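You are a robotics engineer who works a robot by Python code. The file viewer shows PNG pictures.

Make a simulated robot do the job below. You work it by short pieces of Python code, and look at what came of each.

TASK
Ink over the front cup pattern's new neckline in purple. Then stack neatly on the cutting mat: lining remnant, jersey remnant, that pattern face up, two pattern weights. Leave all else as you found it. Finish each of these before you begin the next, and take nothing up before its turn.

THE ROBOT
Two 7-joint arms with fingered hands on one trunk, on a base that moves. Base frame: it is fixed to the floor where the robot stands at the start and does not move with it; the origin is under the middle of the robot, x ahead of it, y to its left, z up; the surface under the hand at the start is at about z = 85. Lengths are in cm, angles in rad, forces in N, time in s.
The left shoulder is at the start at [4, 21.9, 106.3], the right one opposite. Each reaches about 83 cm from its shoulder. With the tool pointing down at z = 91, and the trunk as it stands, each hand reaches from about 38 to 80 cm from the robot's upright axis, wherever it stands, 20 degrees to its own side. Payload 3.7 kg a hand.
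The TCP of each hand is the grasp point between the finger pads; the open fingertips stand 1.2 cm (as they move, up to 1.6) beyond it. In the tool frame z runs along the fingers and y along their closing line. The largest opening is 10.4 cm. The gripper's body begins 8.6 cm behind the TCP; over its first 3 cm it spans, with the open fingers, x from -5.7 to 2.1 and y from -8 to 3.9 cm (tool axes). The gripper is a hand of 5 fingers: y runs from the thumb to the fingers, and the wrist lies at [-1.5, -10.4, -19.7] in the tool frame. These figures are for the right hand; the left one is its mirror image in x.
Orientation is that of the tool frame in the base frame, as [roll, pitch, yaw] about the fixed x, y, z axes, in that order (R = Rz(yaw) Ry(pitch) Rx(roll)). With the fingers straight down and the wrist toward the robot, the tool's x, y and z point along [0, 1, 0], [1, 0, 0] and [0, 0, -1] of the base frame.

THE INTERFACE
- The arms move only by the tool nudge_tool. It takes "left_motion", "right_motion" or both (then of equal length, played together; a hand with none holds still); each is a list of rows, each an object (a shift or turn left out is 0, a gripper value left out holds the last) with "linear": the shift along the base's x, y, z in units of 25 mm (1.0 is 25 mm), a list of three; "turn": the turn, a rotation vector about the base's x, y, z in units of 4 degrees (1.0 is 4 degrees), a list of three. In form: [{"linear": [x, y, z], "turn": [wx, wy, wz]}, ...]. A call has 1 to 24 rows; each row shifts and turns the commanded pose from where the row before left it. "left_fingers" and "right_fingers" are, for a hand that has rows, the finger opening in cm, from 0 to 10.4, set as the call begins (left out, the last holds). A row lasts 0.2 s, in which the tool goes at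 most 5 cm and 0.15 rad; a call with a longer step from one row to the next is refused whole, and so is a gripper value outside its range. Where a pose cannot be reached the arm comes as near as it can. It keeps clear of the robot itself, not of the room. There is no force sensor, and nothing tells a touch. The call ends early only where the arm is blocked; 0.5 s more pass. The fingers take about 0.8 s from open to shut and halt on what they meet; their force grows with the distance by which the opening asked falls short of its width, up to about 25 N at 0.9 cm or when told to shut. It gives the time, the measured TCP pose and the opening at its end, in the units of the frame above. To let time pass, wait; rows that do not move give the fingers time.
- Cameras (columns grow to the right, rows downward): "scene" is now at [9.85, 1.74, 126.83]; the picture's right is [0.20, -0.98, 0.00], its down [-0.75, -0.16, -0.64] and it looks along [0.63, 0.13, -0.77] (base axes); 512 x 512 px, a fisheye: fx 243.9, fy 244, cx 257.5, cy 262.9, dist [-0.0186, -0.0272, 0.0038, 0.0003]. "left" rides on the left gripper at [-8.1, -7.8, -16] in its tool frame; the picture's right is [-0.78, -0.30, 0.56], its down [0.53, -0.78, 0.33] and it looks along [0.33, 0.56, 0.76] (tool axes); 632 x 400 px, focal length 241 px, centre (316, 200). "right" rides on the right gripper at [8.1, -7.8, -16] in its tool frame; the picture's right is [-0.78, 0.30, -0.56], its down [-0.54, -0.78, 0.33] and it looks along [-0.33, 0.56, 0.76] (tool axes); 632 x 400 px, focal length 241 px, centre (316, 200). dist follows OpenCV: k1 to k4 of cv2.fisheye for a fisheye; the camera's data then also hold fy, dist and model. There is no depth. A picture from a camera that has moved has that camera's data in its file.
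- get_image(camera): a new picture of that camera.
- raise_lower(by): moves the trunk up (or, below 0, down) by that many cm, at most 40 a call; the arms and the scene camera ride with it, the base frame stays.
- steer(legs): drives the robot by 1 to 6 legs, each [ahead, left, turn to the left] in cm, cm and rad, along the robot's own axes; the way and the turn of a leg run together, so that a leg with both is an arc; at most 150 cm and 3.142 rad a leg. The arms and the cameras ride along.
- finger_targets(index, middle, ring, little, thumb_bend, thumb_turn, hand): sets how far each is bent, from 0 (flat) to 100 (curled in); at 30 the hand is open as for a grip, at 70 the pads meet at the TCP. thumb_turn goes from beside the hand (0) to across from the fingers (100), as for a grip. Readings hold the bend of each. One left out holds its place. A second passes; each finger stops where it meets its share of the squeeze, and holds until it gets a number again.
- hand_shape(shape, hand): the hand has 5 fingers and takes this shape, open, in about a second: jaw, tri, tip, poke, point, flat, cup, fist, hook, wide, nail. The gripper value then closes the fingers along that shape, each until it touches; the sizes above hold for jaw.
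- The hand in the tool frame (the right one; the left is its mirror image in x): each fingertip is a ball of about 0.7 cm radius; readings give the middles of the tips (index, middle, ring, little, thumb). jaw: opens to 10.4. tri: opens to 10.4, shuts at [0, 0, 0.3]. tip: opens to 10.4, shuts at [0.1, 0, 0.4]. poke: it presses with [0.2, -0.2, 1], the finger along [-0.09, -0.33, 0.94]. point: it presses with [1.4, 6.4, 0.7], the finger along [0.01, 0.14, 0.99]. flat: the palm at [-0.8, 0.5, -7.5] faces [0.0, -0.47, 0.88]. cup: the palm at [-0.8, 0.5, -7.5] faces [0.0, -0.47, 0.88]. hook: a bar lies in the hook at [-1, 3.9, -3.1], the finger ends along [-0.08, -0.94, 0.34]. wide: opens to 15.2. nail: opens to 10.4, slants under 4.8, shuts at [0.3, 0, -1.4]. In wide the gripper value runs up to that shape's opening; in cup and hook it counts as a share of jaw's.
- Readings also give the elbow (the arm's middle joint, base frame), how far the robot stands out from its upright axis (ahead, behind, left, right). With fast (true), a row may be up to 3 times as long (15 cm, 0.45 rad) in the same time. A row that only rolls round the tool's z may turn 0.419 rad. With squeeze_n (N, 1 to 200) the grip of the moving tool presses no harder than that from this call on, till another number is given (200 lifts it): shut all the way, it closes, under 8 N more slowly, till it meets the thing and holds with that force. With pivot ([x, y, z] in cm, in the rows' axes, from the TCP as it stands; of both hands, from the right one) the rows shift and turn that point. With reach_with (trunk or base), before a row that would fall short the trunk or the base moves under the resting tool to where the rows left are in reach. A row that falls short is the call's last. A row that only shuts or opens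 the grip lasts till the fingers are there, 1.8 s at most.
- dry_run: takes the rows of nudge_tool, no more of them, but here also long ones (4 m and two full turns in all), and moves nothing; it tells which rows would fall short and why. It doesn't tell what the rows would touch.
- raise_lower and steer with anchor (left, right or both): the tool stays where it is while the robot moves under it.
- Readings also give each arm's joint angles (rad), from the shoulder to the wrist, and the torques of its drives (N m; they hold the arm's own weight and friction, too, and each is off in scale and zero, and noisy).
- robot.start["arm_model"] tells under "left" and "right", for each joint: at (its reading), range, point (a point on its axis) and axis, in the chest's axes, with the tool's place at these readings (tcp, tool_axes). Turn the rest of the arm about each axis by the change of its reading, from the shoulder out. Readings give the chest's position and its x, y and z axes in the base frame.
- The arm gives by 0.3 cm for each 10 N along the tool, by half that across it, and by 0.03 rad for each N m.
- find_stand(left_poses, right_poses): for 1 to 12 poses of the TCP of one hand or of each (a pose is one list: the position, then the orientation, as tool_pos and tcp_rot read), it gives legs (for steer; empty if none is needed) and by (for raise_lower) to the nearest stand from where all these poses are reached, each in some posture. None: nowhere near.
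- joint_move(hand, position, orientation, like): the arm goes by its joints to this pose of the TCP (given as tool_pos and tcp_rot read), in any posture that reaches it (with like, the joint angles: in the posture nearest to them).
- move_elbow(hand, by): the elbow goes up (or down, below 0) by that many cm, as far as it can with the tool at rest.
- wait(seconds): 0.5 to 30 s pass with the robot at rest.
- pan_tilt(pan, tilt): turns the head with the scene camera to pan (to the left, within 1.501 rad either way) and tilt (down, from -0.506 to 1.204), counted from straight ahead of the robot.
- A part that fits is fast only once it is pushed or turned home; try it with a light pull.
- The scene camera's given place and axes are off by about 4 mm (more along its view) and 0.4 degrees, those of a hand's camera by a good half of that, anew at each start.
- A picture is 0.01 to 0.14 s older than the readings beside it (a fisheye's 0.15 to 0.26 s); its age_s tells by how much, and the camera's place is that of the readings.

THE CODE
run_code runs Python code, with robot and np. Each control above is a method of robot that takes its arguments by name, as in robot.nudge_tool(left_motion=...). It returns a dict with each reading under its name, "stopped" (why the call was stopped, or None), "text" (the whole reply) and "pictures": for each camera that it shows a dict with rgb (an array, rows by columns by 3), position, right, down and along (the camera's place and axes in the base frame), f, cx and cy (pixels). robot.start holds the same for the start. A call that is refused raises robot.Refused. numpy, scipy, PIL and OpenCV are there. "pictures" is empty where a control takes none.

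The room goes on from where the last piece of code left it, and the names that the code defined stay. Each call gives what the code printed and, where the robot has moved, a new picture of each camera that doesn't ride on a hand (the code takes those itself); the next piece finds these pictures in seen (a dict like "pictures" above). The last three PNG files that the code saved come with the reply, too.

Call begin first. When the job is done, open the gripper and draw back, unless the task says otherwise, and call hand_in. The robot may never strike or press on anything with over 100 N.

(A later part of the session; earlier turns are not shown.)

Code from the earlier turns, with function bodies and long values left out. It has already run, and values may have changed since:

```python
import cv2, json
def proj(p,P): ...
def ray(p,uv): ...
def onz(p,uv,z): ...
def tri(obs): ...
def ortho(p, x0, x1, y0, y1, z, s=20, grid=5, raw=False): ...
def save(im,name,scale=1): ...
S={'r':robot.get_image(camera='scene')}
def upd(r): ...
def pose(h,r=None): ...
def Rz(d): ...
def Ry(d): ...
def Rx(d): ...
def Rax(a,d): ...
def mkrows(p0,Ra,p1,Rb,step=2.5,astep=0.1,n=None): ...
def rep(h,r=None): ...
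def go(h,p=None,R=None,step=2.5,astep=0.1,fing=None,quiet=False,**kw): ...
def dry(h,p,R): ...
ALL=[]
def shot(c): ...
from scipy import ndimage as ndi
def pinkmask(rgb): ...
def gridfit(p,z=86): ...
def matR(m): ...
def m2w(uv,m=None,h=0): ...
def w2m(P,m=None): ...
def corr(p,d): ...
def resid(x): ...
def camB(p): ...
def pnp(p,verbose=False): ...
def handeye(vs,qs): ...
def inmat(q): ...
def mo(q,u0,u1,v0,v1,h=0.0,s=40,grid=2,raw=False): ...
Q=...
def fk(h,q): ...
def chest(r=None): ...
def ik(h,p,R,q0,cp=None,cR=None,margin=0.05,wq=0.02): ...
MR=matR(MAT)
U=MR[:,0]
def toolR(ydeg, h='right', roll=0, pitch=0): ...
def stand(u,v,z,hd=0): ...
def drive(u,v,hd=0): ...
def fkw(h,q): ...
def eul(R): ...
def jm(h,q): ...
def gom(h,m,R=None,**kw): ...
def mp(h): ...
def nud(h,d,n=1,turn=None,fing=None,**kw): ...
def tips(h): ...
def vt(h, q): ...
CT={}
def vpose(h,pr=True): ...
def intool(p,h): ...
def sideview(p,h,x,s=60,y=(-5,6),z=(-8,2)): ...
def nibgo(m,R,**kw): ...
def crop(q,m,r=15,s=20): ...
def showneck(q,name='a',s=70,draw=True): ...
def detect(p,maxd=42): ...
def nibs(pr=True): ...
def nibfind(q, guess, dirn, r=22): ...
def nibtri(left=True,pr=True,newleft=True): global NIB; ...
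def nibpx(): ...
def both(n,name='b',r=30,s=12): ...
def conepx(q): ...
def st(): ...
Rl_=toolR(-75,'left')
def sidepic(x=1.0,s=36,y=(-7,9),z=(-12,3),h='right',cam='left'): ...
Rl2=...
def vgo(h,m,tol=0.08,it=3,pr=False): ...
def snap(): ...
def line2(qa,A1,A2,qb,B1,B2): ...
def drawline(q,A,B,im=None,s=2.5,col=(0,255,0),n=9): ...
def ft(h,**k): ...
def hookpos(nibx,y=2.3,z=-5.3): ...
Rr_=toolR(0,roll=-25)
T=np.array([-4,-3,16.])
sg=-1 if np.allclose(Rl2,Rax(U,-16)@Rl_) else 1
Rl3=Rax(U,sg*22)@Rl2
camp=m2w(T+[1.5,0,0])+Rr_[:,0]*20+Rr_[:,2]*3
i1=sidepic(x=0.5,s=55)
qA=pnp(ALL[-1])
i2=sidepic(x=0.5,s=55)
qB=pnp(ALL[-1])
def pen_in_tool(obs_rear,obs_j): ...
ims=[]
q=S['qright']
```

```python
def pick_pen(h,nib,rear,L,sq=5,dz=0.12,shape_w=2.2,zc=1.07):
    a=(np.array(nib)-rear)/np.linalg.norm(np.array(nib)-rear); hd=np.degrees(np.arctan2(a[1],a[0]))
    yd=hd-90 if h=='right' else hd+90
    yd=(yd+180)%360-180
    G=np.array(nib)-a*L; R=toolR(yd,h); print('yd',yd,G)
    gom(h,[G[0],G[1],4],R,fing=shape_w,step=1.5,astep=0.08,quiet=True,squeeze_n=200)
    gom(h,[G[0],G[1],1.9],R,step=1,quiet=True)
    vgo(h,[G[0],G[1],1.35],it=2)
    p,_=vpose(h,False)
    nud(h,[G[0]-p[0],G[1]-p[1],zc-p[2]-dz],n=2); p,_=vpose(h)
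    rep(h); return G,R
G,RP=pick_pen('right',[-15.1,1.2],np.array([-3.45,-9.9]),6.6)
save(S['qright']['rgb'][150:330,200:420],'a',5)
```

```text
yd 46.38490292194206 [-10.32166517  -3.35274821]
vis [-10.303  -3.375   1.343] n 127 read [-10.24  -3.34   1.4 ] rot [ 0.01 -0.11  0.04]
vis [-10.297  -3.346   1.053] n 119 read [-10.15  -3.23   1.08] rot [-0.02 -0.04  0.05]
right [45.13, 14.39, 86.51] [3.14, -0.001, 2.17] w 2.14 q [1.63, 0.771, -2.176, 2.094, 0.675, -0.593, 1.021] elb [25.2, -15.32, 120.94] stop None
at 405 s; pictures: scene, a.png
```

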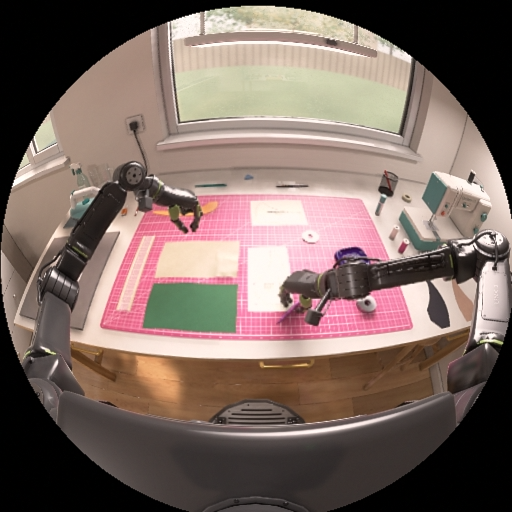

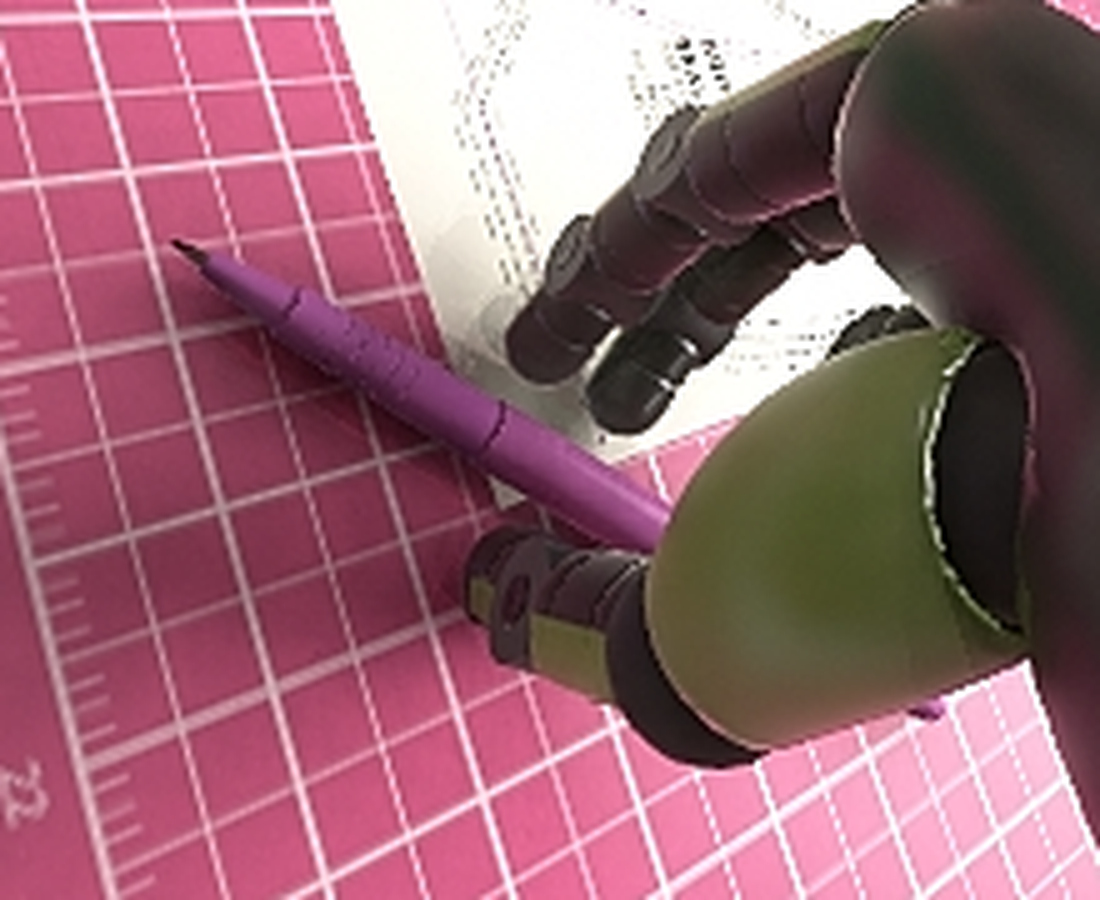

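```python
def grip(h='right'):
    r=S['r']; return r[h+'_grip_width'],[r[h+'_fingertips'][k] for k in (0,1,4)]
nud('right',[0,0,0.08]); vpose('right')
nud('right',[0,0,0],n=1,fing=0,squeeze_n=5); nud('right',[0,0,0],n=3); print(grip()); vpose('right')
ims=[S['qright']['rgb'][185:305,220:400]]
nud('right',[0,0,0.8],n=2); vpose('right'); print(grip()); ims.append(S['qright']['rgb'][185:305,220:400])
gom('right',[-5,-10,2.0],toolR(75),step=0.7,astep=0.04); vpose('right'); print(grip()); ims.append(S['qright']['rgb'][185:305,220:400])
upd(robot.wait(seconds=4)); vpose('right'); print(grip()); ims.append(S['qright']['rgb'][185:305,220:400])
save(np.vstack([np.hstack(ims[:2]),np.hstack(ims[2:])]),'a',4.5)
```

```text
vis [-10.296  -3.244   1.06 ] n 122 read [-10.18  -3.28   1.04] rot [-0.05 -0.07  0.05]
(0.66, [[0.75, 0.93, 0.36], [-0.83, 1.01, 0.43], [0.02, -1.14, 0.29]])
vis [-10.302  -3.238   1.075] n 130 read [-10.18  -3.27   1.06] rot [ 0.   -0.08  0.03]
vis [-10.368  -3.236   1.852] n 132 read [-10.18  -3.21   1.86] rot [-0.06 -0.13  0.06]
(0.66, [[0.75, 0.93, 0.36], [-0.83, 1.01, 0.43], [0.02, -1.14, 0.29]])
right [48.73, 6.58, 87.42] [3.136, -0.006, 2.678] w 0.66 q [1.623, 0.869, -2.087, 1.71, 2.075, -0.562, -0.848] elb [23.01, -17.46, 120.73] stop None
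  err [-0.05 -0.13 -0.01] 0.54
vis [ -5.239 -10.067   1.969] n 195 read [ -5.02 -10.14   1.99] rot [ 0.01 -0.21 -0.21]
(0.66, [[0.75, 0.93, 0.36], [-0.83, 1.01, 0.43], [0.02, -1.14, 0.29]])
vis [ -5.216 -10.098   1.95 ] n 195 read [ -5.   -10.17   1.97] rot [-0.   -0.21 -0.12]
(0.66, [[0.75, 0.93, 0.36], [-0.83, 1.01, 0.43], [0.02, -1.14, 0.29]])
at 415 s; pictures: scene, a.png
```

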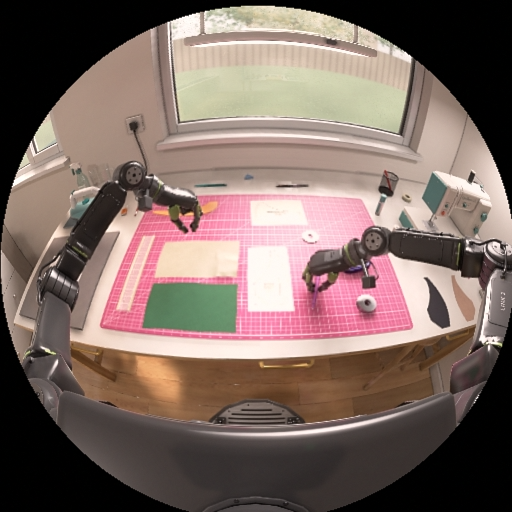

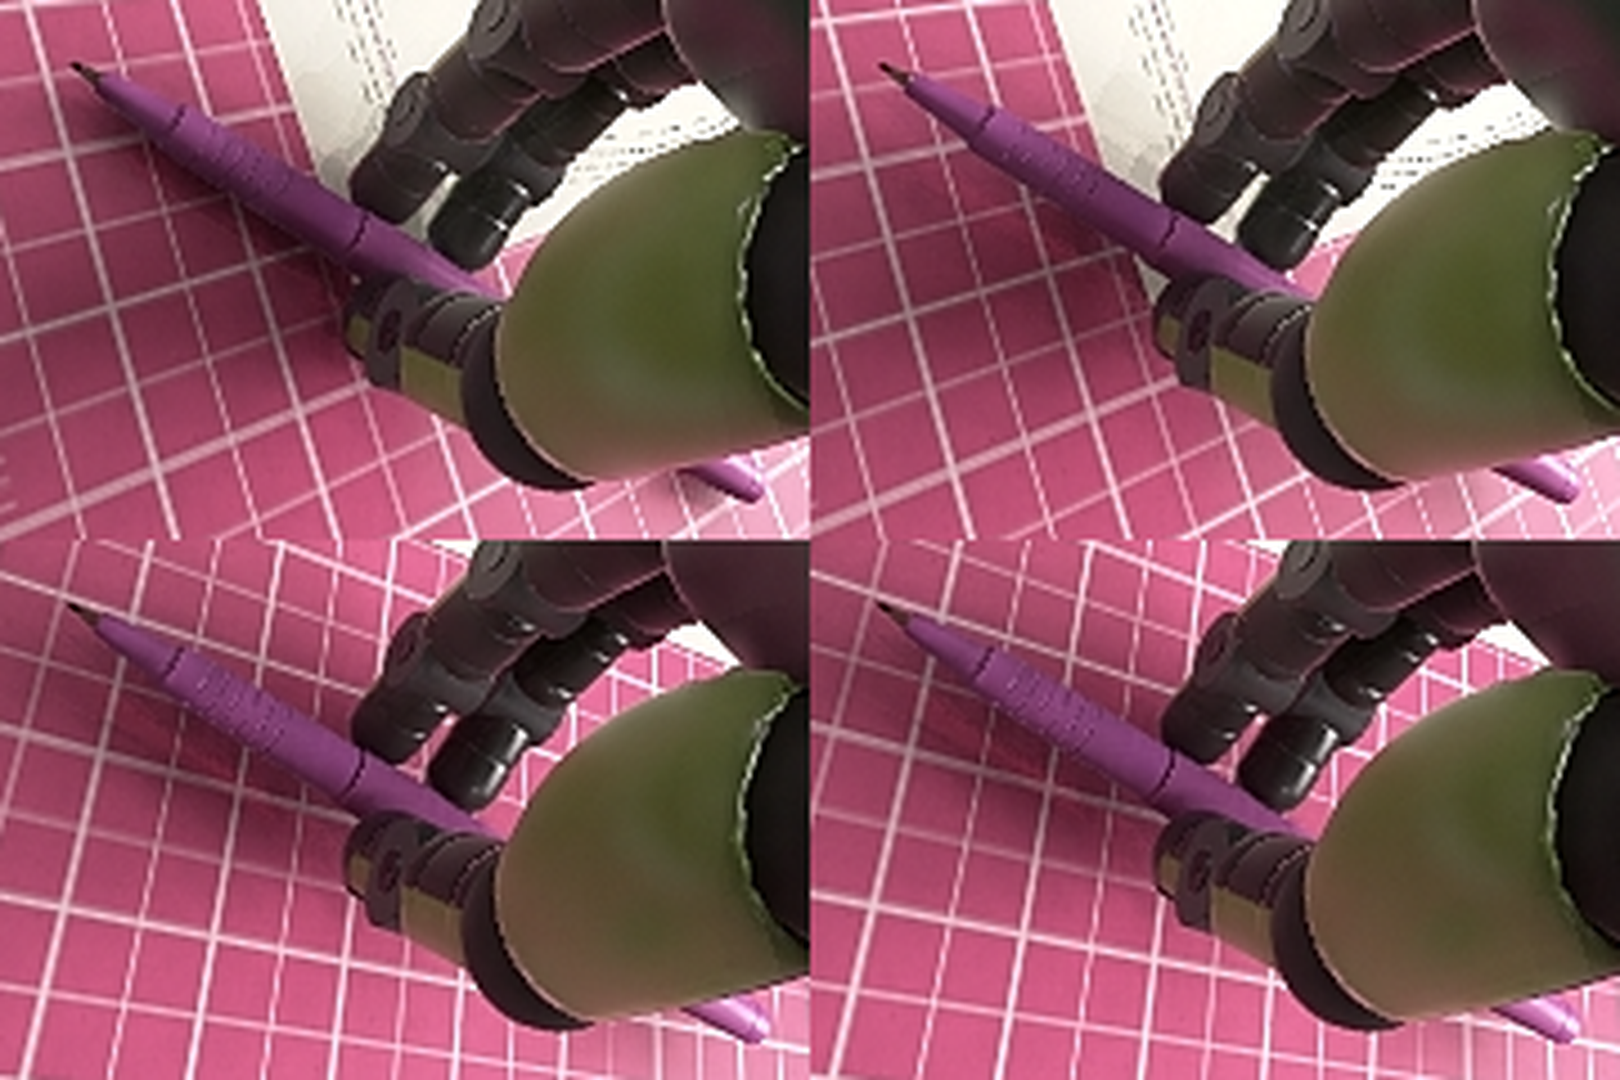

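```python
def nibpx2(p,guess=(236,199)):
    # dark nib end in the right picture
    s=8; r=14; x0,y0=int(guess[0])-r,int(guess[1])-r
    M=np.array([[s,0,-x0*s],[0,s,-y0*s]],float)
    im=cv2.warpAffine(p['rgb'],M,(2*r*s,2*r*s),flags=cv2.INTER_LINEAR).astype(np.float32)
    Rr=im[...,0]; bg=np.median(Rr); m=Rr<0.62*bg
    lab,nl=ndi.label(m); k=np.argmax(np.bincount(lab.ravel())[1:])+1
    yy,xx=np.nonzero(lab==k); P=np.stack([xx/s+x0,yy/s+y0],-1); dirn=np.array([-0.87,-0.49]); t=P@dirn
    end=P[t>t.max()-2].mean(0); return end+dirn*(t.max()-end@dirn)
def nibyz(p,x=6.6,guess=(236,199)):
    uv=nibpx2(p,guess); t=intool(p,'right'); d=ray(t,uv); return np.round(uv,1),np.round(t['position']+d*(x-t['position'][0])/d[0],2)
def tst(lbl):
    p,R=vpose('right',False); c=p+R@[-9.4,0,0.55]
    print(lbl,'virt cap h %.2f'%(c[2]-0.5),nibyz(S['qright']),grip())
tst('start')
yax=MR.T@pose('right')[1][:,1]
for dg in [4,1.5,1,1,1,-1,-1,-1,-1.5]:
    nud('right',[0,0,0],n=2,turn=yax*dg); tst(dg)
save(S['qright']['rgb'][185:305,220:400],'a',5)
```

```text
start virt cap h 0.87 (array([240.6, 204.8]), array([ 6.6 , -2.8 , -4.99])) (0.66, [[0.75, 0.93, 0.36], [-0.83, 1.01, 0.43], [0.02, -1.14, 0.29]])
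4 virt cap h 0.24 (array([240.7, 204.7]), array([ 6.6 , -2.8 , -4.99])) (0.66, [[0.75, 0.93, 0.36], [-0.83, 1.01, 0.43], [0.02, -1.14, 0.29]])
1.5 virt cap h 0.04 (array([234.9, 198.7]), array([ 6.6 , -0.37, -0.19])) (0.66, [[0.75, 0.93, 0.36], [-0.83, 1.01, 0.43], [0.02, -1.14, 0.29]])
1 virt cap h -0.14 (array([234.9, 198.8]), array([ 6.6 , -0.37, -0.18])) (0.66, [[0.75, 0.93, 0.36], [-0.83, 1.01, 0.43], [0.02, -1.14, 0.29]])
1 virt cap h -0.35 (array([234.8, 198.8]), array([ 6.6 , -0.34, -0.1 ])) (0.66, [[0.75, 0.93, 0.36], [-0.83, 1.01, 0.43], [0.02, -1.14, 0.29]])
1 virt cap h -0.44 (array([234.9, 199.3]), array([ 6.6 , -0.5 , -0.39])) (0.67, [[0.75, 0.93, 0.36], [-0.83, 1.01, 0.43], [0.02, -1.14, 0.29]])
-1 virt cap h -0.33 (array([234.9, 198.8]), array([ 6.6 , -0.38, -0.19])) (0.67, [[0.75, 0.93, 0.36], [-0.83, 1.01, 0.43], [0.02, -1.14, 0.29]])
-1 virt cap h -0.26 (array([240.6, 204.7]), array([ 6.6 , -2.79, -4.97])) (0.67, [[0.75, 0.93, 0.36], [-0.83, 1.01, 0.43], [0.02, -1.14, 0.29]])
-1 virt cap h -0.02 (array([234.8, 198.8]), array([ 6.6 , -0.33, -0.1 ])) (0.67, [[0.75, 0.93, 0.36], [-0.83, 1.01, 0.43], [0.02, -1.14, 0.29]])
-1.5 virt cap h 0.34 (array([240.5, 204.7]), array([ 6.6 , -2.78, -4.95])) (0.67, [[0.75, 0.93, 0.36], [-0.83, 1.01, 0.43], [0.02, -1.14, 0.29]])
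at 421 s; pictures: scene, a.png
```

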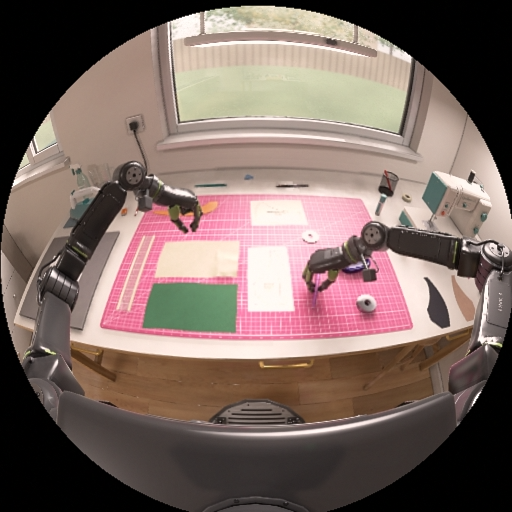

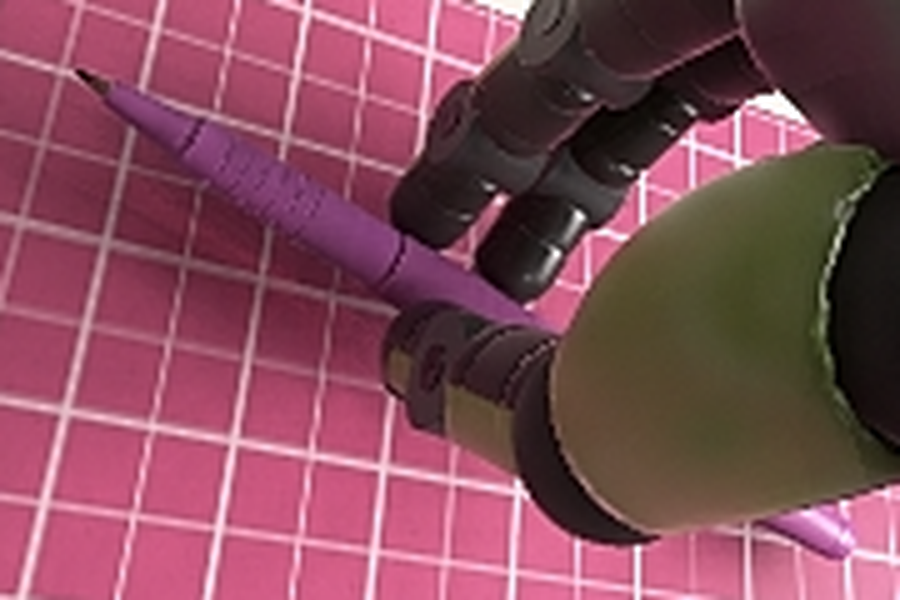

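```python
ref=S['qright']['rgb'].copy()
def track(p,box,ref_=None):
    # shift of the pen in a box (x0,y0,x1,y1) by its purple colour
    def pm(im):
        f=im.astype(np.float32); return np.clip((f[...,2]/(f[...,0]+1)-0.80)/0.12,0,1)*np.clip((f[...,2]/(f[...,1]+1)-1.25)/0.2,0,1)
    x0,y0,x1,y1=box; out=[]
    for im in (ref if ref_ is None else ref_,p['rgb']):
        w=pm(im[y0:y1,x0:x1]); yy,xx=np.mgrid[y0:y1,x0:x1]; out.append([(w*xx).sum()/w.sum(),(w*yy).sum()/w.sum()])
    return np.round(np.array(out[1])-out[0],2)
def tst(lbl):
    p,R=vpose('right',False); c=p+R@[-9.4,0,0.55]
    print(lbl,'virt cap h %.2f'%(c[2]-0.5),'cone',track(S['qright'],(240,190,256,222)),'cap',track(S['qright'],(380,288,400,306)),grip())
ims=[]
for dg in [4.5,1.5,1.5,1.5,1.5,-1.5,-1.5,-1.5]:
    nud('right',[0,0,0],n=3,turn=yax*dg); tst(dg); ims.append(S['qright']['rgb'][185:305,220:400])
    if grip()[0]<0.3: break
save(np.vstack([np.hstack([ims[0],ims[2]]),np.hstack([ims[4],ims[-1]])]),'a',4.5)
```

```text
4.5 virt cap h -0.50 cone [-0.4   0.59] cap [ 0.69 -0.16] (0.67, [[0.75, 0.93, 0.36], [-0.83, 1.01, 0.43], [0.02, -1.14, 0.29]])
1.5 virt cap h -0.63 cone [-0.62  0.79] cap [ 1.39 -0.18] (0.67, [[0.75, 0.93, 0.36], [-0.83, 1.01, 0.43], [0.02, -1.14, 0.29]])
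1.5 virt cap h -0.89 cone [-0.51  2.04] cap [ 3.09 -0.36] (0.67, [[0.75, 0.93, 0.36], [-0.83, 1.01, 0.43], [0.02, -1.14, 0.29]])
1.5 virt cap h -1.31 cone [-0.97  2.59] cap [ 5.45 -0.23] (0.66, [[0.75, 0.93, 0.36], [-0.93, 0.95, 0.26], [0.02, -1.14, 0.29]])
1.5 virt cap h -1.50 cone [-0.88  3.04] cap [6.49 0.08] (0.65, [[0.87, 0.96, 0.32], [-0.93, 0.95, 0.26], [0.02, -1.14, 0.29]])
code78:9: RuntimeWarning: invalid value encountered in scalar divide
  w=pm(im[y0:y1,x0:x1]); yy,xx=np.mgrid[y0:y1,x0:x1]; out.append([(w*xx).sum()/w.sum(),(w*yy).sum()/w.sum()])
-1.5 virt cap h -1.19 cone [nan nan] cap [nan nan] (0.0, [[0.79, 0.51, 0.37], [-0.93, 0.59, 0.36], [-0.06, -0.55, 0.21]])
at 428 s; pictures: scene, a.png
```

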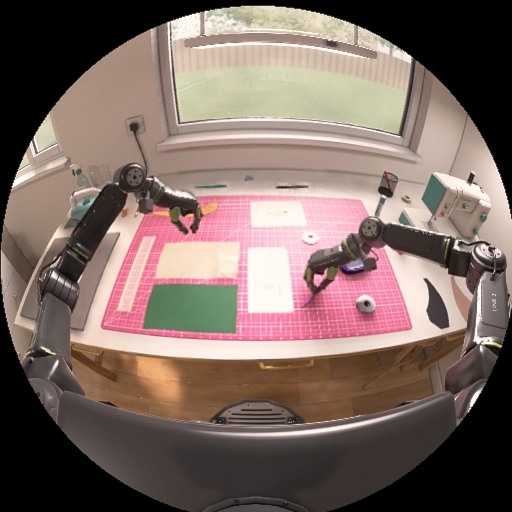

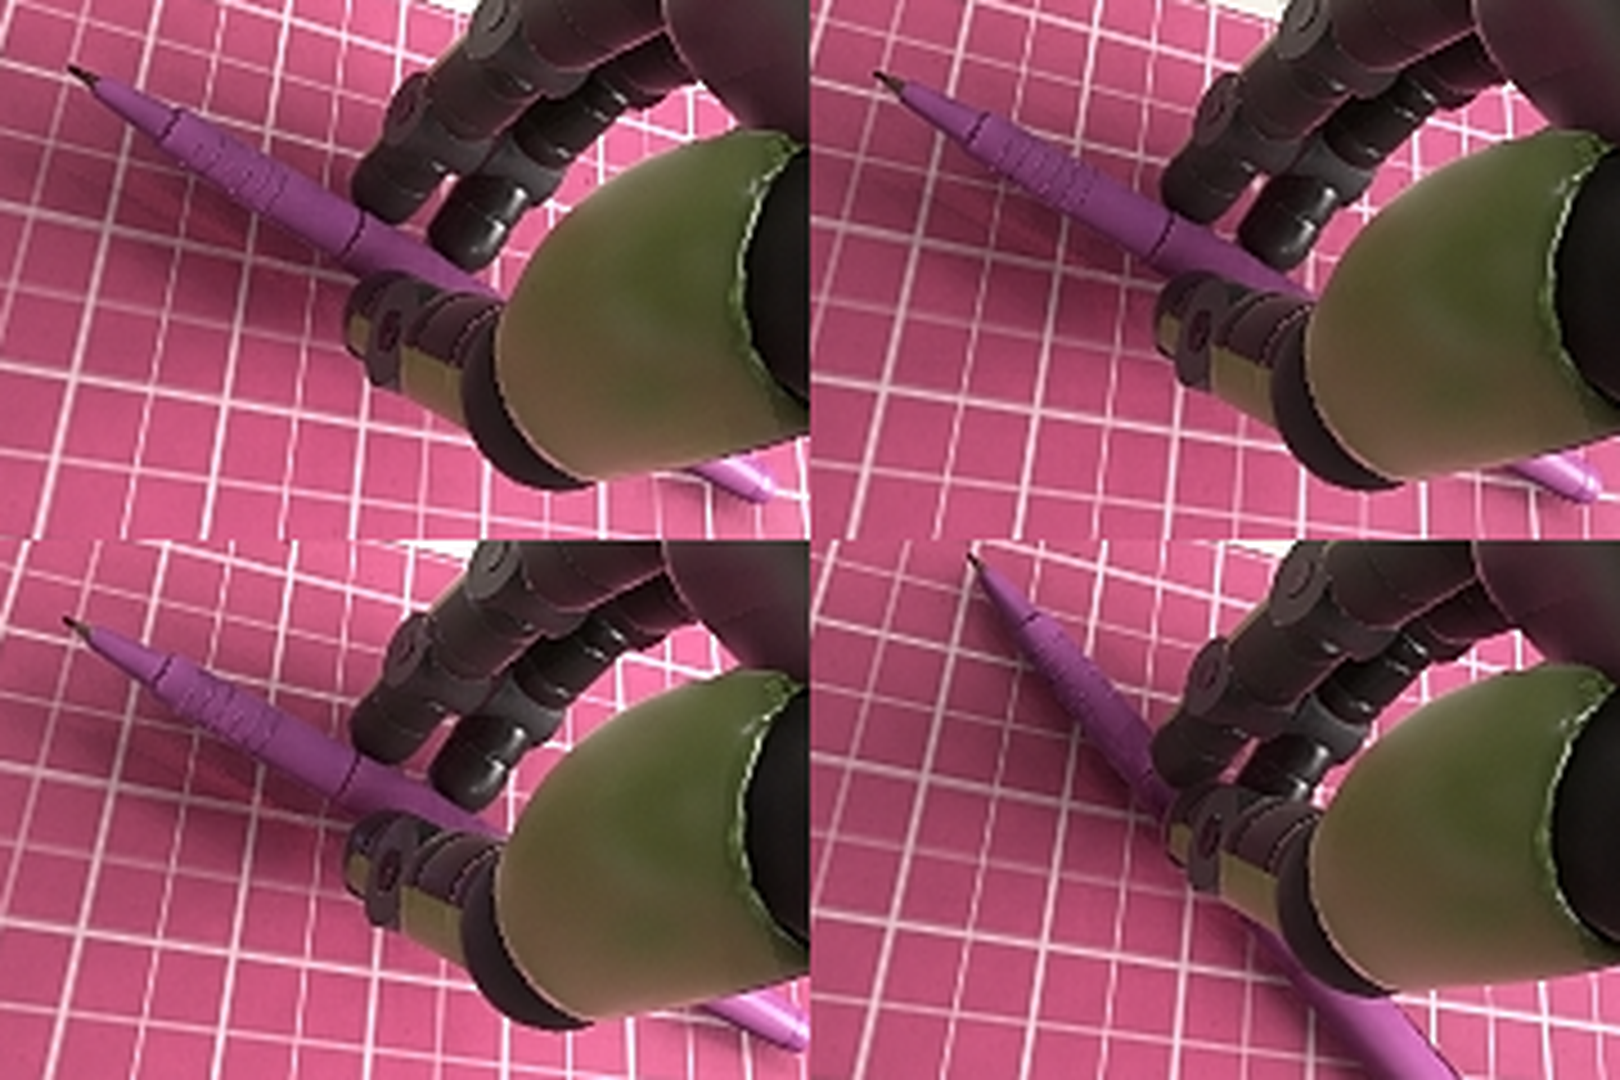

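```python
nud('right',[0,0,5],n=4,fing=3,squeeze_n=200)
gom('right',[0,-16,9],toolR(20),step=1.5)
vpose('right'); q=S['qright']
save(mo(q,-18,6,-20,2,0.55,s=50),'b')
```

```text
right [52.6, -0.24, 94.57] [3.138, 0.003, 1.709] w 2.99 q [1.834, 0.979, -2.115, 1.911, 1.1, -0.709, 0.846] elb [19.62, -18.67, 124.74] stop None
  err [ 0.16 -0.05  0.14] 0.37
vis [  0.079 -16.032   9.24 ] n 288 read [  0.16 -16.02   9.14] rot [-0.02  0.13 -0.  ]
at 432 s; pictures: scene, b.png
```

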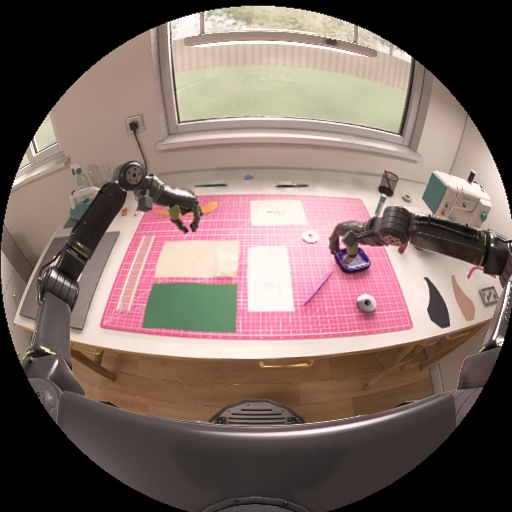

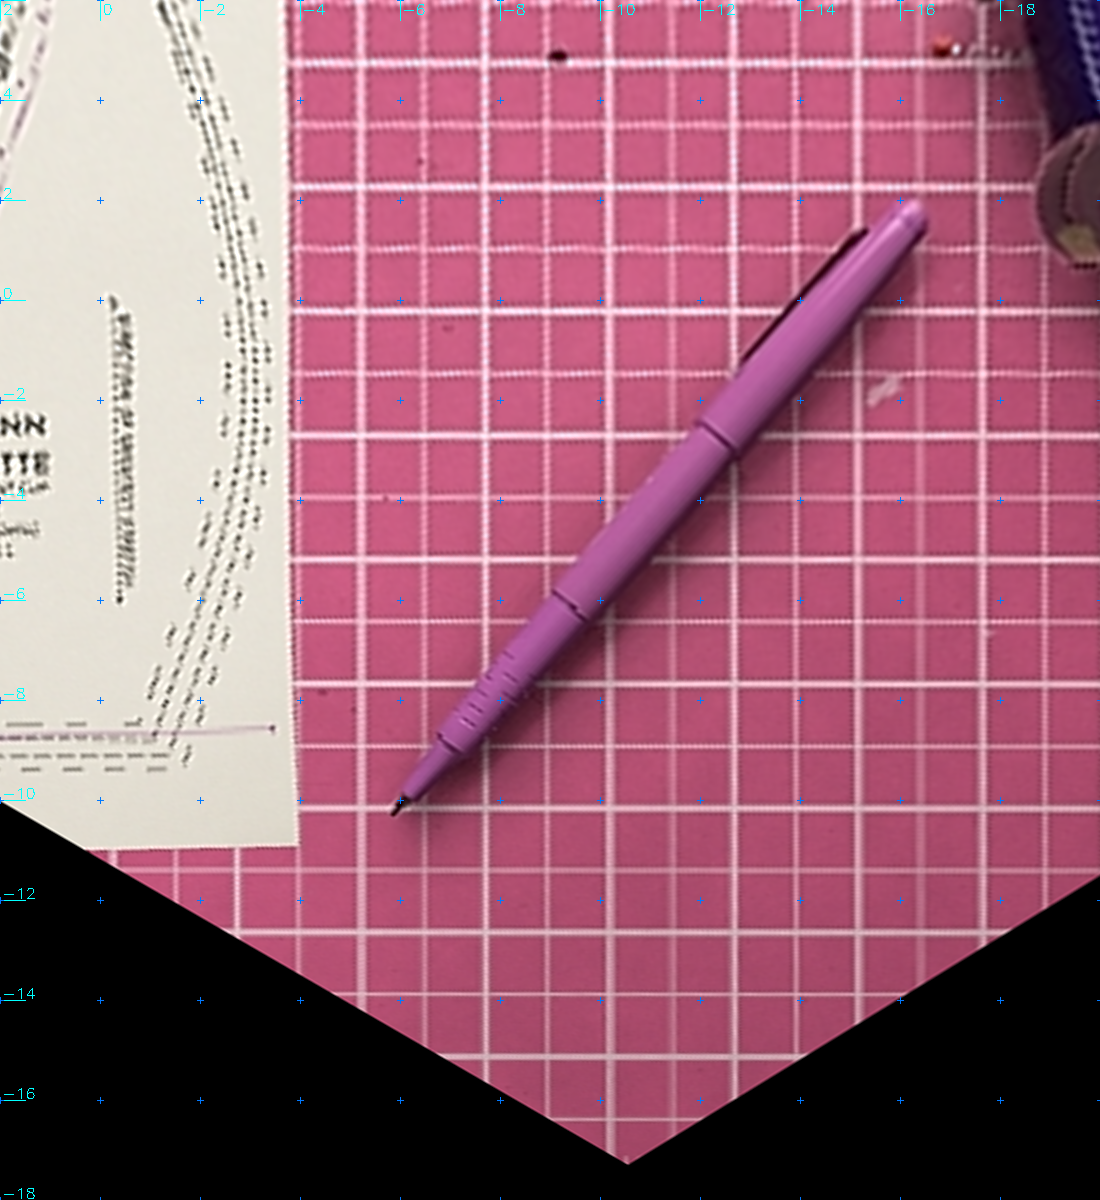

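```python
G,RP=pick_pen('right',[-10.3,-5.8],np.array([1.85,-16.35]),7.6,dz=0.05)
nud('right',[0,0,0],n=1,fing=0,squeeze_n=5); nud('right',[0,0,0],n=3); print(grip()); vpose('right')
nud('right',[0,0,0.6],n=2)
gom('right',[-4,-7.5,1.7],toolR(86),step=0.7,astep=0.04); print(grip())
p,R=vpose('right'); nud('right',[0,0,1.15-p[2]],n=2); vpose('right'); print(grip())
nud('right',[0,0,0],n=4,fing=2.2)
nud('right',[0,0,4],n=3)
vpose('right'); q=S['qright']; save(mo(q,-18,6,-20,2,0.55,s=50),'b')
```

```text
yd 49.031801098073714 [ -4.56144065 -10.78286429]
vis [ -4.533 -10.829   1.342] n 179 read [ -4.3  -10.87   1.32] rot [ 0.05 -0.16 -0.08]
vis [ -4.553 -10.731   1.08 ] n 179 read [ -4.52 -10.76   1.14] rot [ 0.02 -0.17 -0.08]
right [49.1, 5.87, 86.57] [-3.137, -0.002, 2.223] w 2.11 q [1.662, 0.904, -2.161, 1.868, 1.288, -0.422, 0.258] elb [21.94, -17.54, 120.98] stop None
(0.42, [[0.91, 1.1, 0.4], [-0.84, 1.12, 0.35], [-0.04, -0.89, 0.34]])
vis [ -4.514 -10.729   1.098] n 185 read [ -4.49 -10.76   1.15] rot [ 0.09 -0.12 -0.08]
right [50.27, 9.03, 87.11] [3.134, 0.001, 2.864] w 0.32 q [1.44, 0.792, -1.824, 1.585, 2.04, -0.773, -1.0] elb [24.91, -15.94, 117.47] stop None
  err [-0.    0.08 -0.02] 0.45
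(0.32, [[0.84, 1.12, 0.43], [-0.84, 1.12, 0.35], [-0.04, -0.89, 0.34]])
vis [-4.246 -7.396  1.766] n 203 read [-4.02 -7.42  1.68] rot [-0.04  0.01 -0.02]
vis [-4.353 -7.34   1.119] n 184 read [-4.1  -7.31  1.18] rot [-0.05 -0.01  0.03]
(0.32, [[0.84, 1.12, 0.43], [-0.84, 1.12, 0.35], [-0.04, -0.89, 0.34]])
vis [-4.387 -7.262  5.065] n 229 read [-4.3  -7.3   5.06] rot [-0.06 -0.03  0.01]
at 446 s; pictures: scene, b.png
```

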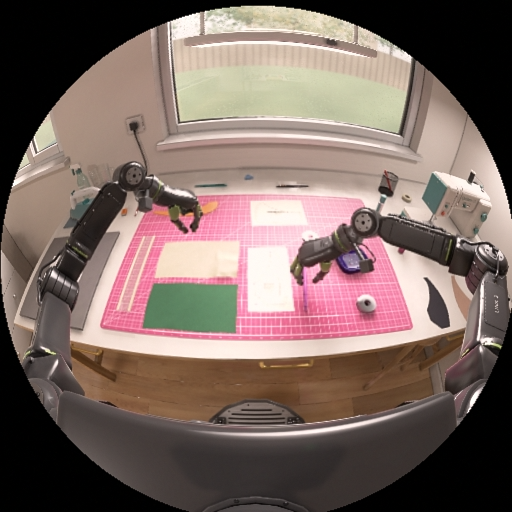

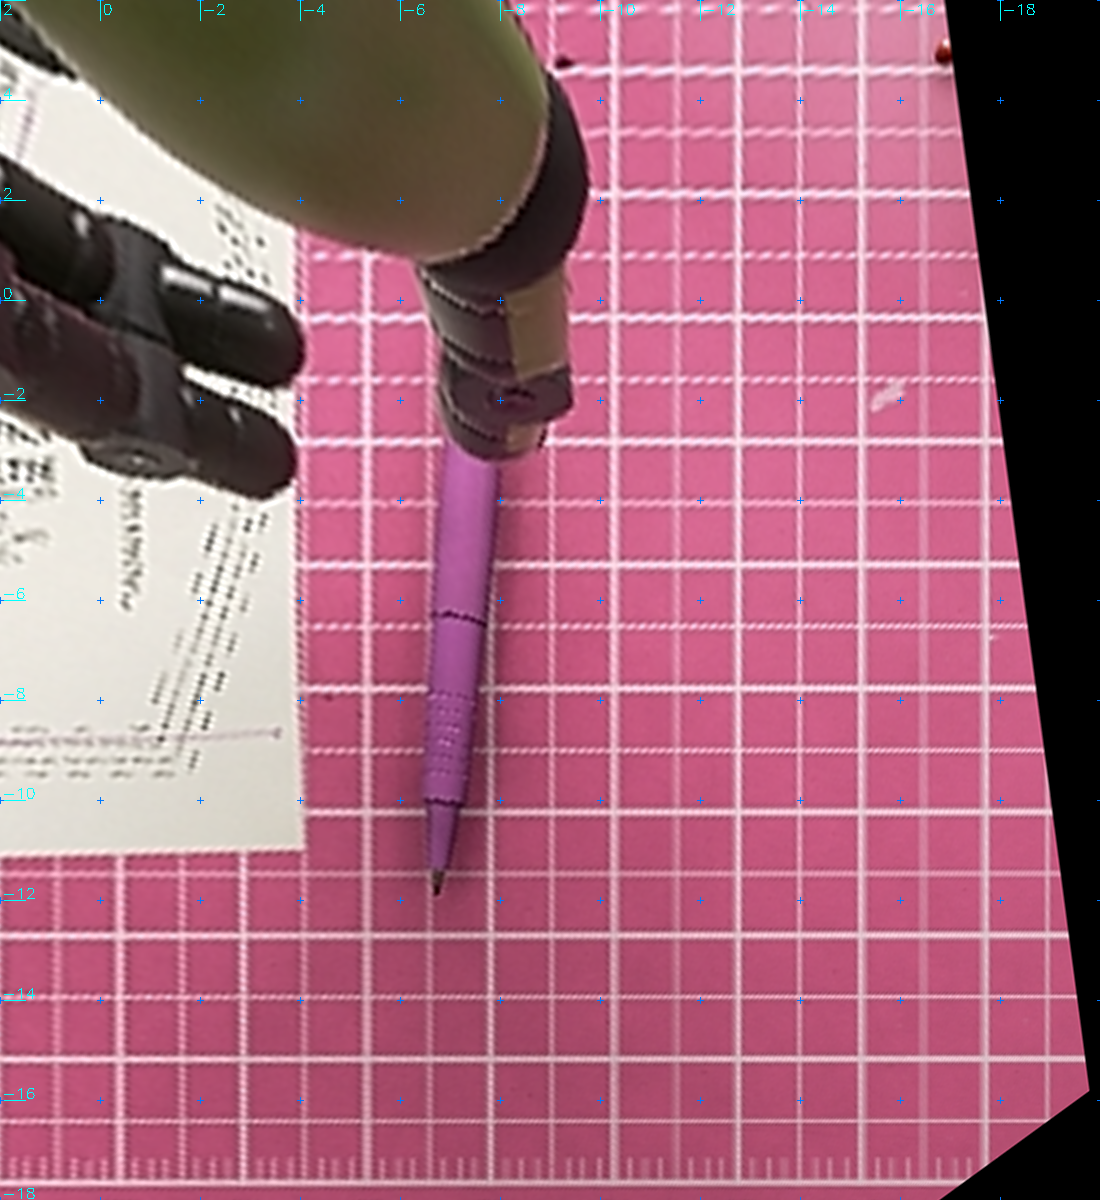

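```python
rep('left'); rep('right')
```

```text
left [66.48, 37.97, 99.36] [3.136, 0.002, 0.312] w 0.39 q [1.112, 0.661, -0.84, 1.395, 1.443, -1.335, -0.52] elb [42.36, 65.99, 110.32] stop None
right [50.02, 9.21, 90.49] [3.134, 0.001, 2.862] w 2.15 q [1.494, 0.817, -1.796, 1.634, 2.028, -0.824, -0.935] elb [24.38, -16.17, 118.61] stop None
at 446 s; pictures: none, as the robot has not moved
```

```python
sc=shot('scene'); save(sc['rgb'],'a',2)
vpose('left'); vpose('right')
save(S['qleft']['rgb'],'b',2); save(S['qright']['rgb'],'c',2)
```

```text
vis [ 5.841 24.062 13.955] n 90 read [ 5.92 24.22 13.92] rot [-0.06 -0.06 -0.13]
vis [-4.387 -7.262  5.065] n 229 read [-4.3  -7.3   5.06] rot [-0.06 -0.03  0.01]
at 446 s; pictures: a.png, b.png, c.png
```

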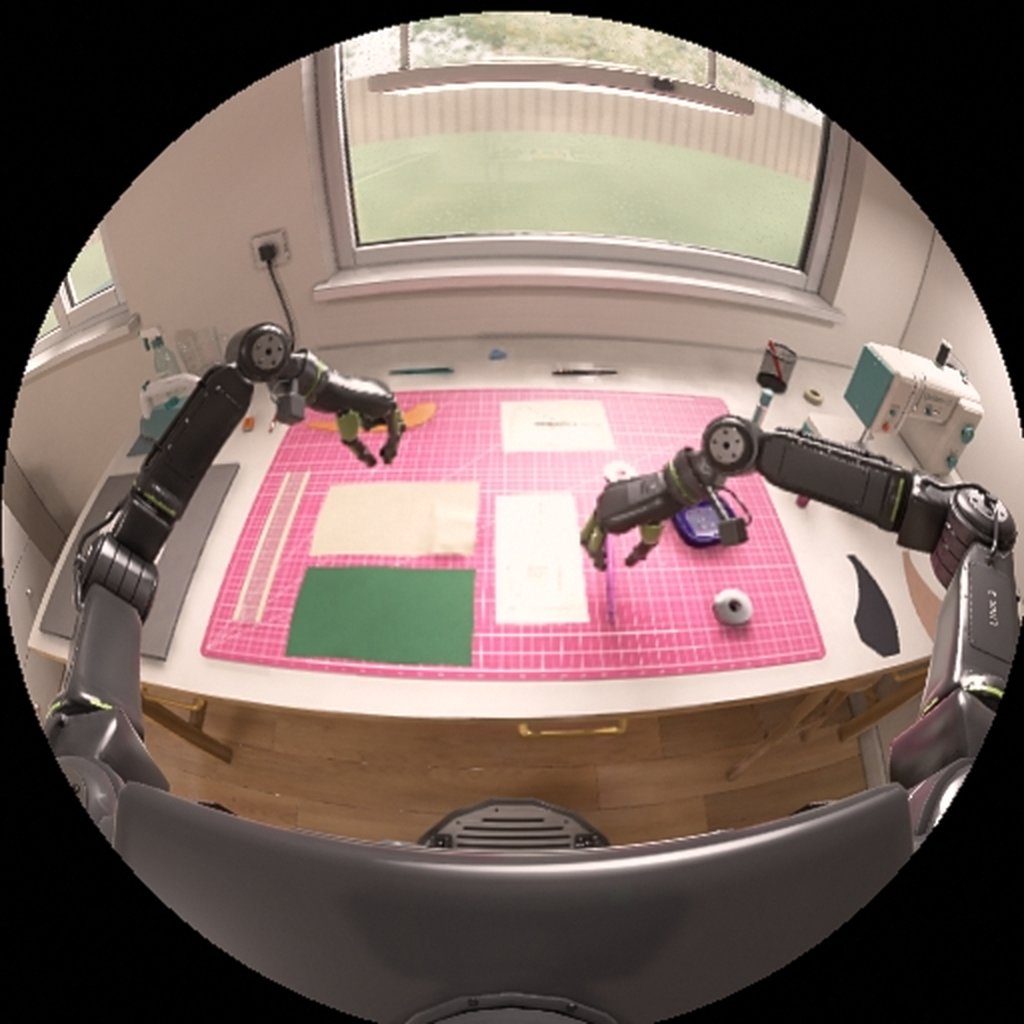

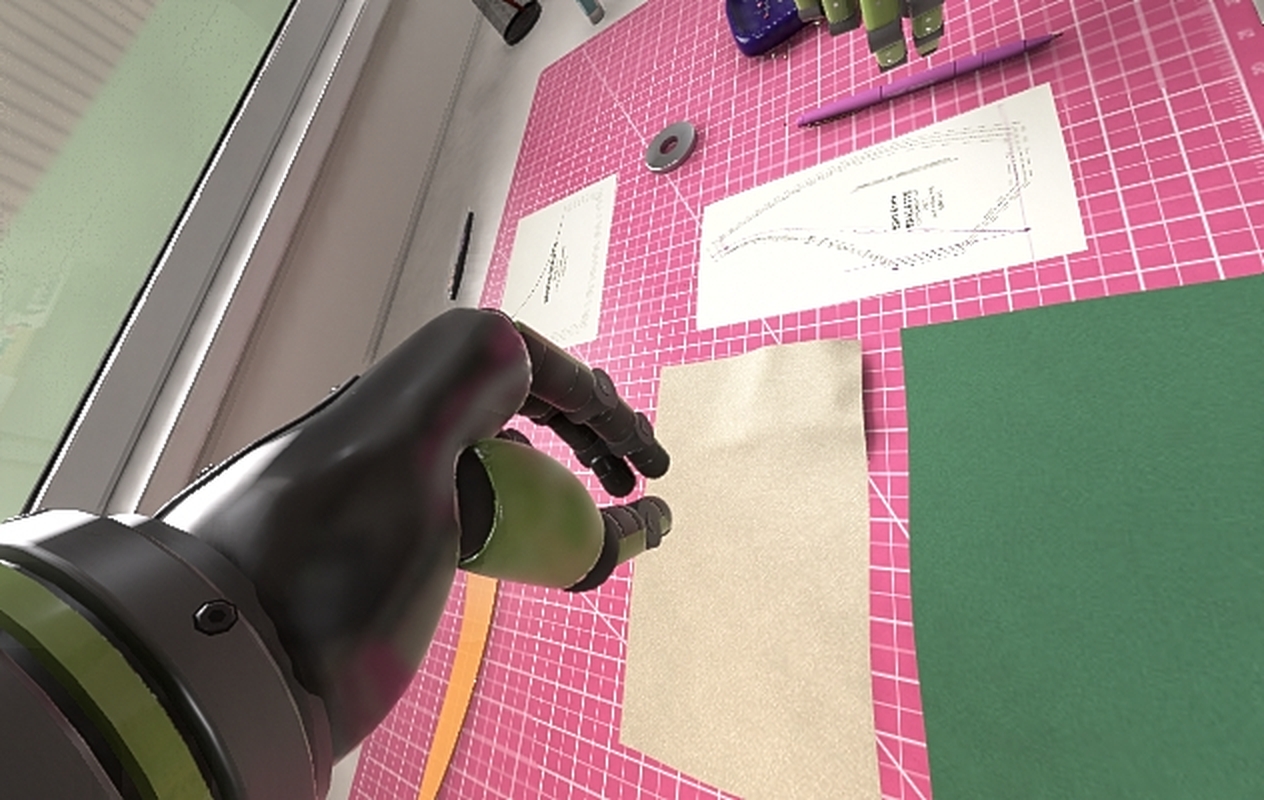

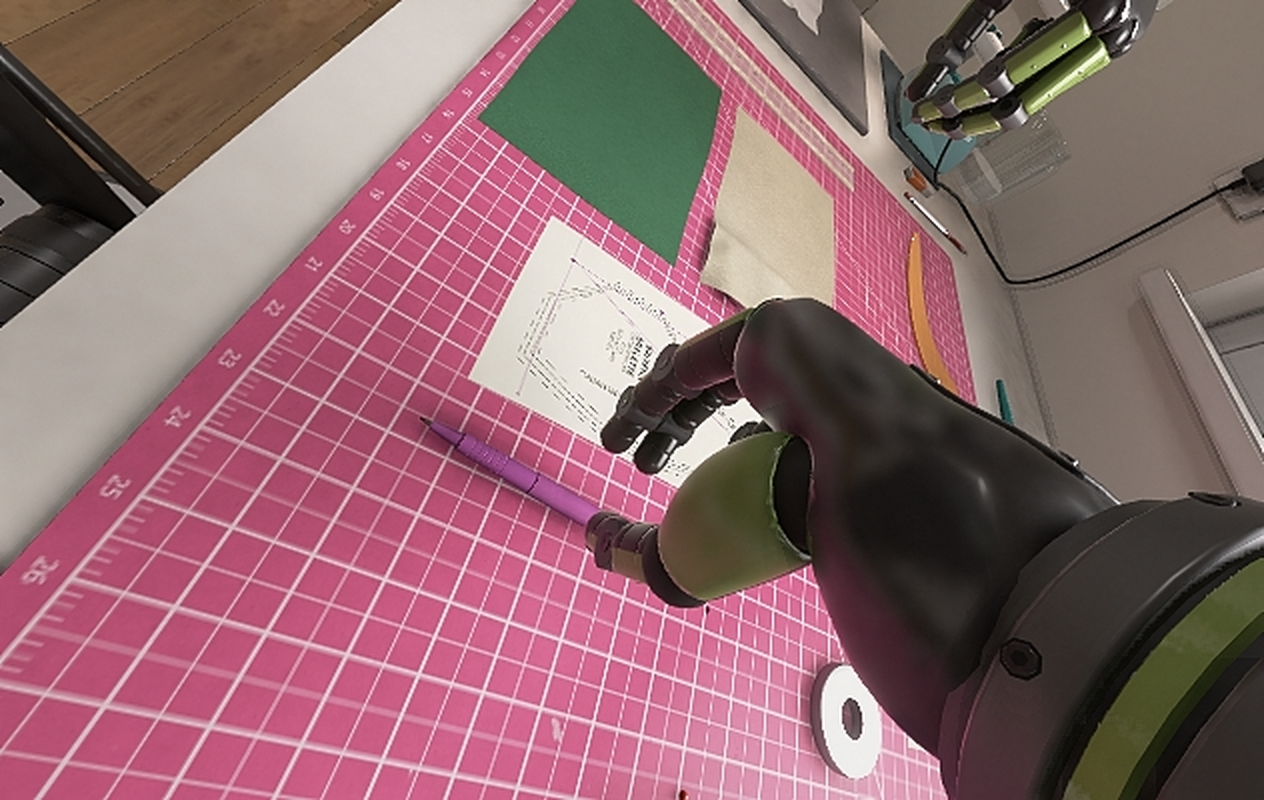

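```python
print(Q.keys())
ims=[mo(q,-12,13.5,-5.5,9.5,0.03,s=36) for q in (Q['b'],Q['c1'],S['qleft'])]
save(np.hstack(ims),'a')
for k in Q: 
    try: print(k,Q[k]['cam'],np.round(Q[k]['mp'],1),np.round(vt(Q[k]['cam'],Q[k])[0],1),np.round(vt(Q[k]['cam'],Q[k])[1][:,1],2),np.round(vt(Q[k]['cam'],Q[k])[1][:,2],2))
    except Exception as e: print(k,e)
```

```text
dict_keys(['a', 'b', 'c1', 'c2', 'c3', 'c4', 'c5', 'd1', 'd2', 'd3', 'd4', 'L', 'R'])
a left [-4.3  3.4 30.6] [ 1.7 13.  14.8] [ 0.98  0.2  -0.  ] [-0.    0.01 -1.  ]
b left [-2.5  3.1 21.5] [ 3.6 12.6  5.6] [0.98 0.2  0.  ] [ 0. -0. -1.]
c1 left [-9.3  2.5 21. ] [-3.3 12.   5.1] [0.98 0.21 0.  ] [ 0. -0. -1.]
c2 left [-7.1 18.5 20.9] [-1.2 27.9  4.9] [ 0.98  0.2  -0.  ] [-0. -0. -1.]
c3 left [-2.2 22.3 21.1] [ 3.8 31.9  5.2] [0.98 0.2  0.  ] [-0.  0. -1.]
c4 left [-5.2 21.4 16.1] [-0.2 36.2  4.4] [0.98 0.2  0.  ] [-0.07  0.37 -0.93]
c5 left [-9.3 32.4 34.2] [-10.   43.6  18.3] [ 0.68  0.73 -0.01] [-0.01 -0.   -1.  ]
d1 right [  1.4 -15.9  30.3] [ 10.6 -22.   14.6] [ 0.98  0.21 -0.  ] [-0. -0. -1.]
d2 right [ -1.3 -11.2  23.2] [  8.  -17.2   7.5] [0.98 0.21 0.  ] [ 0. -0. -1.]
d3 right [ 9.8 -3.8 19.8] [23.8 -8.8  7.7] [0.92 0.19 0.34] [ 0.33  0.07 -0.94]
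d4 right [-15.7 -25.5  25.2] [ -6.4 -31.5   9.5] [ 0.98  0.2  -0.  ] [-0.  0. -1.]
L left [-22.8   6.8  36.4] [-16.8  16.3  20.5] [0.98 0.21 0.  ] [ 0. -0. -1.]
R right [ -8.7 -18.2  32.5] [  0.6 -24.2  16.8] [ 0.98  0.2  -0.  ] [-0. -0. -1.]
at 446 s; pictures: a.png
```

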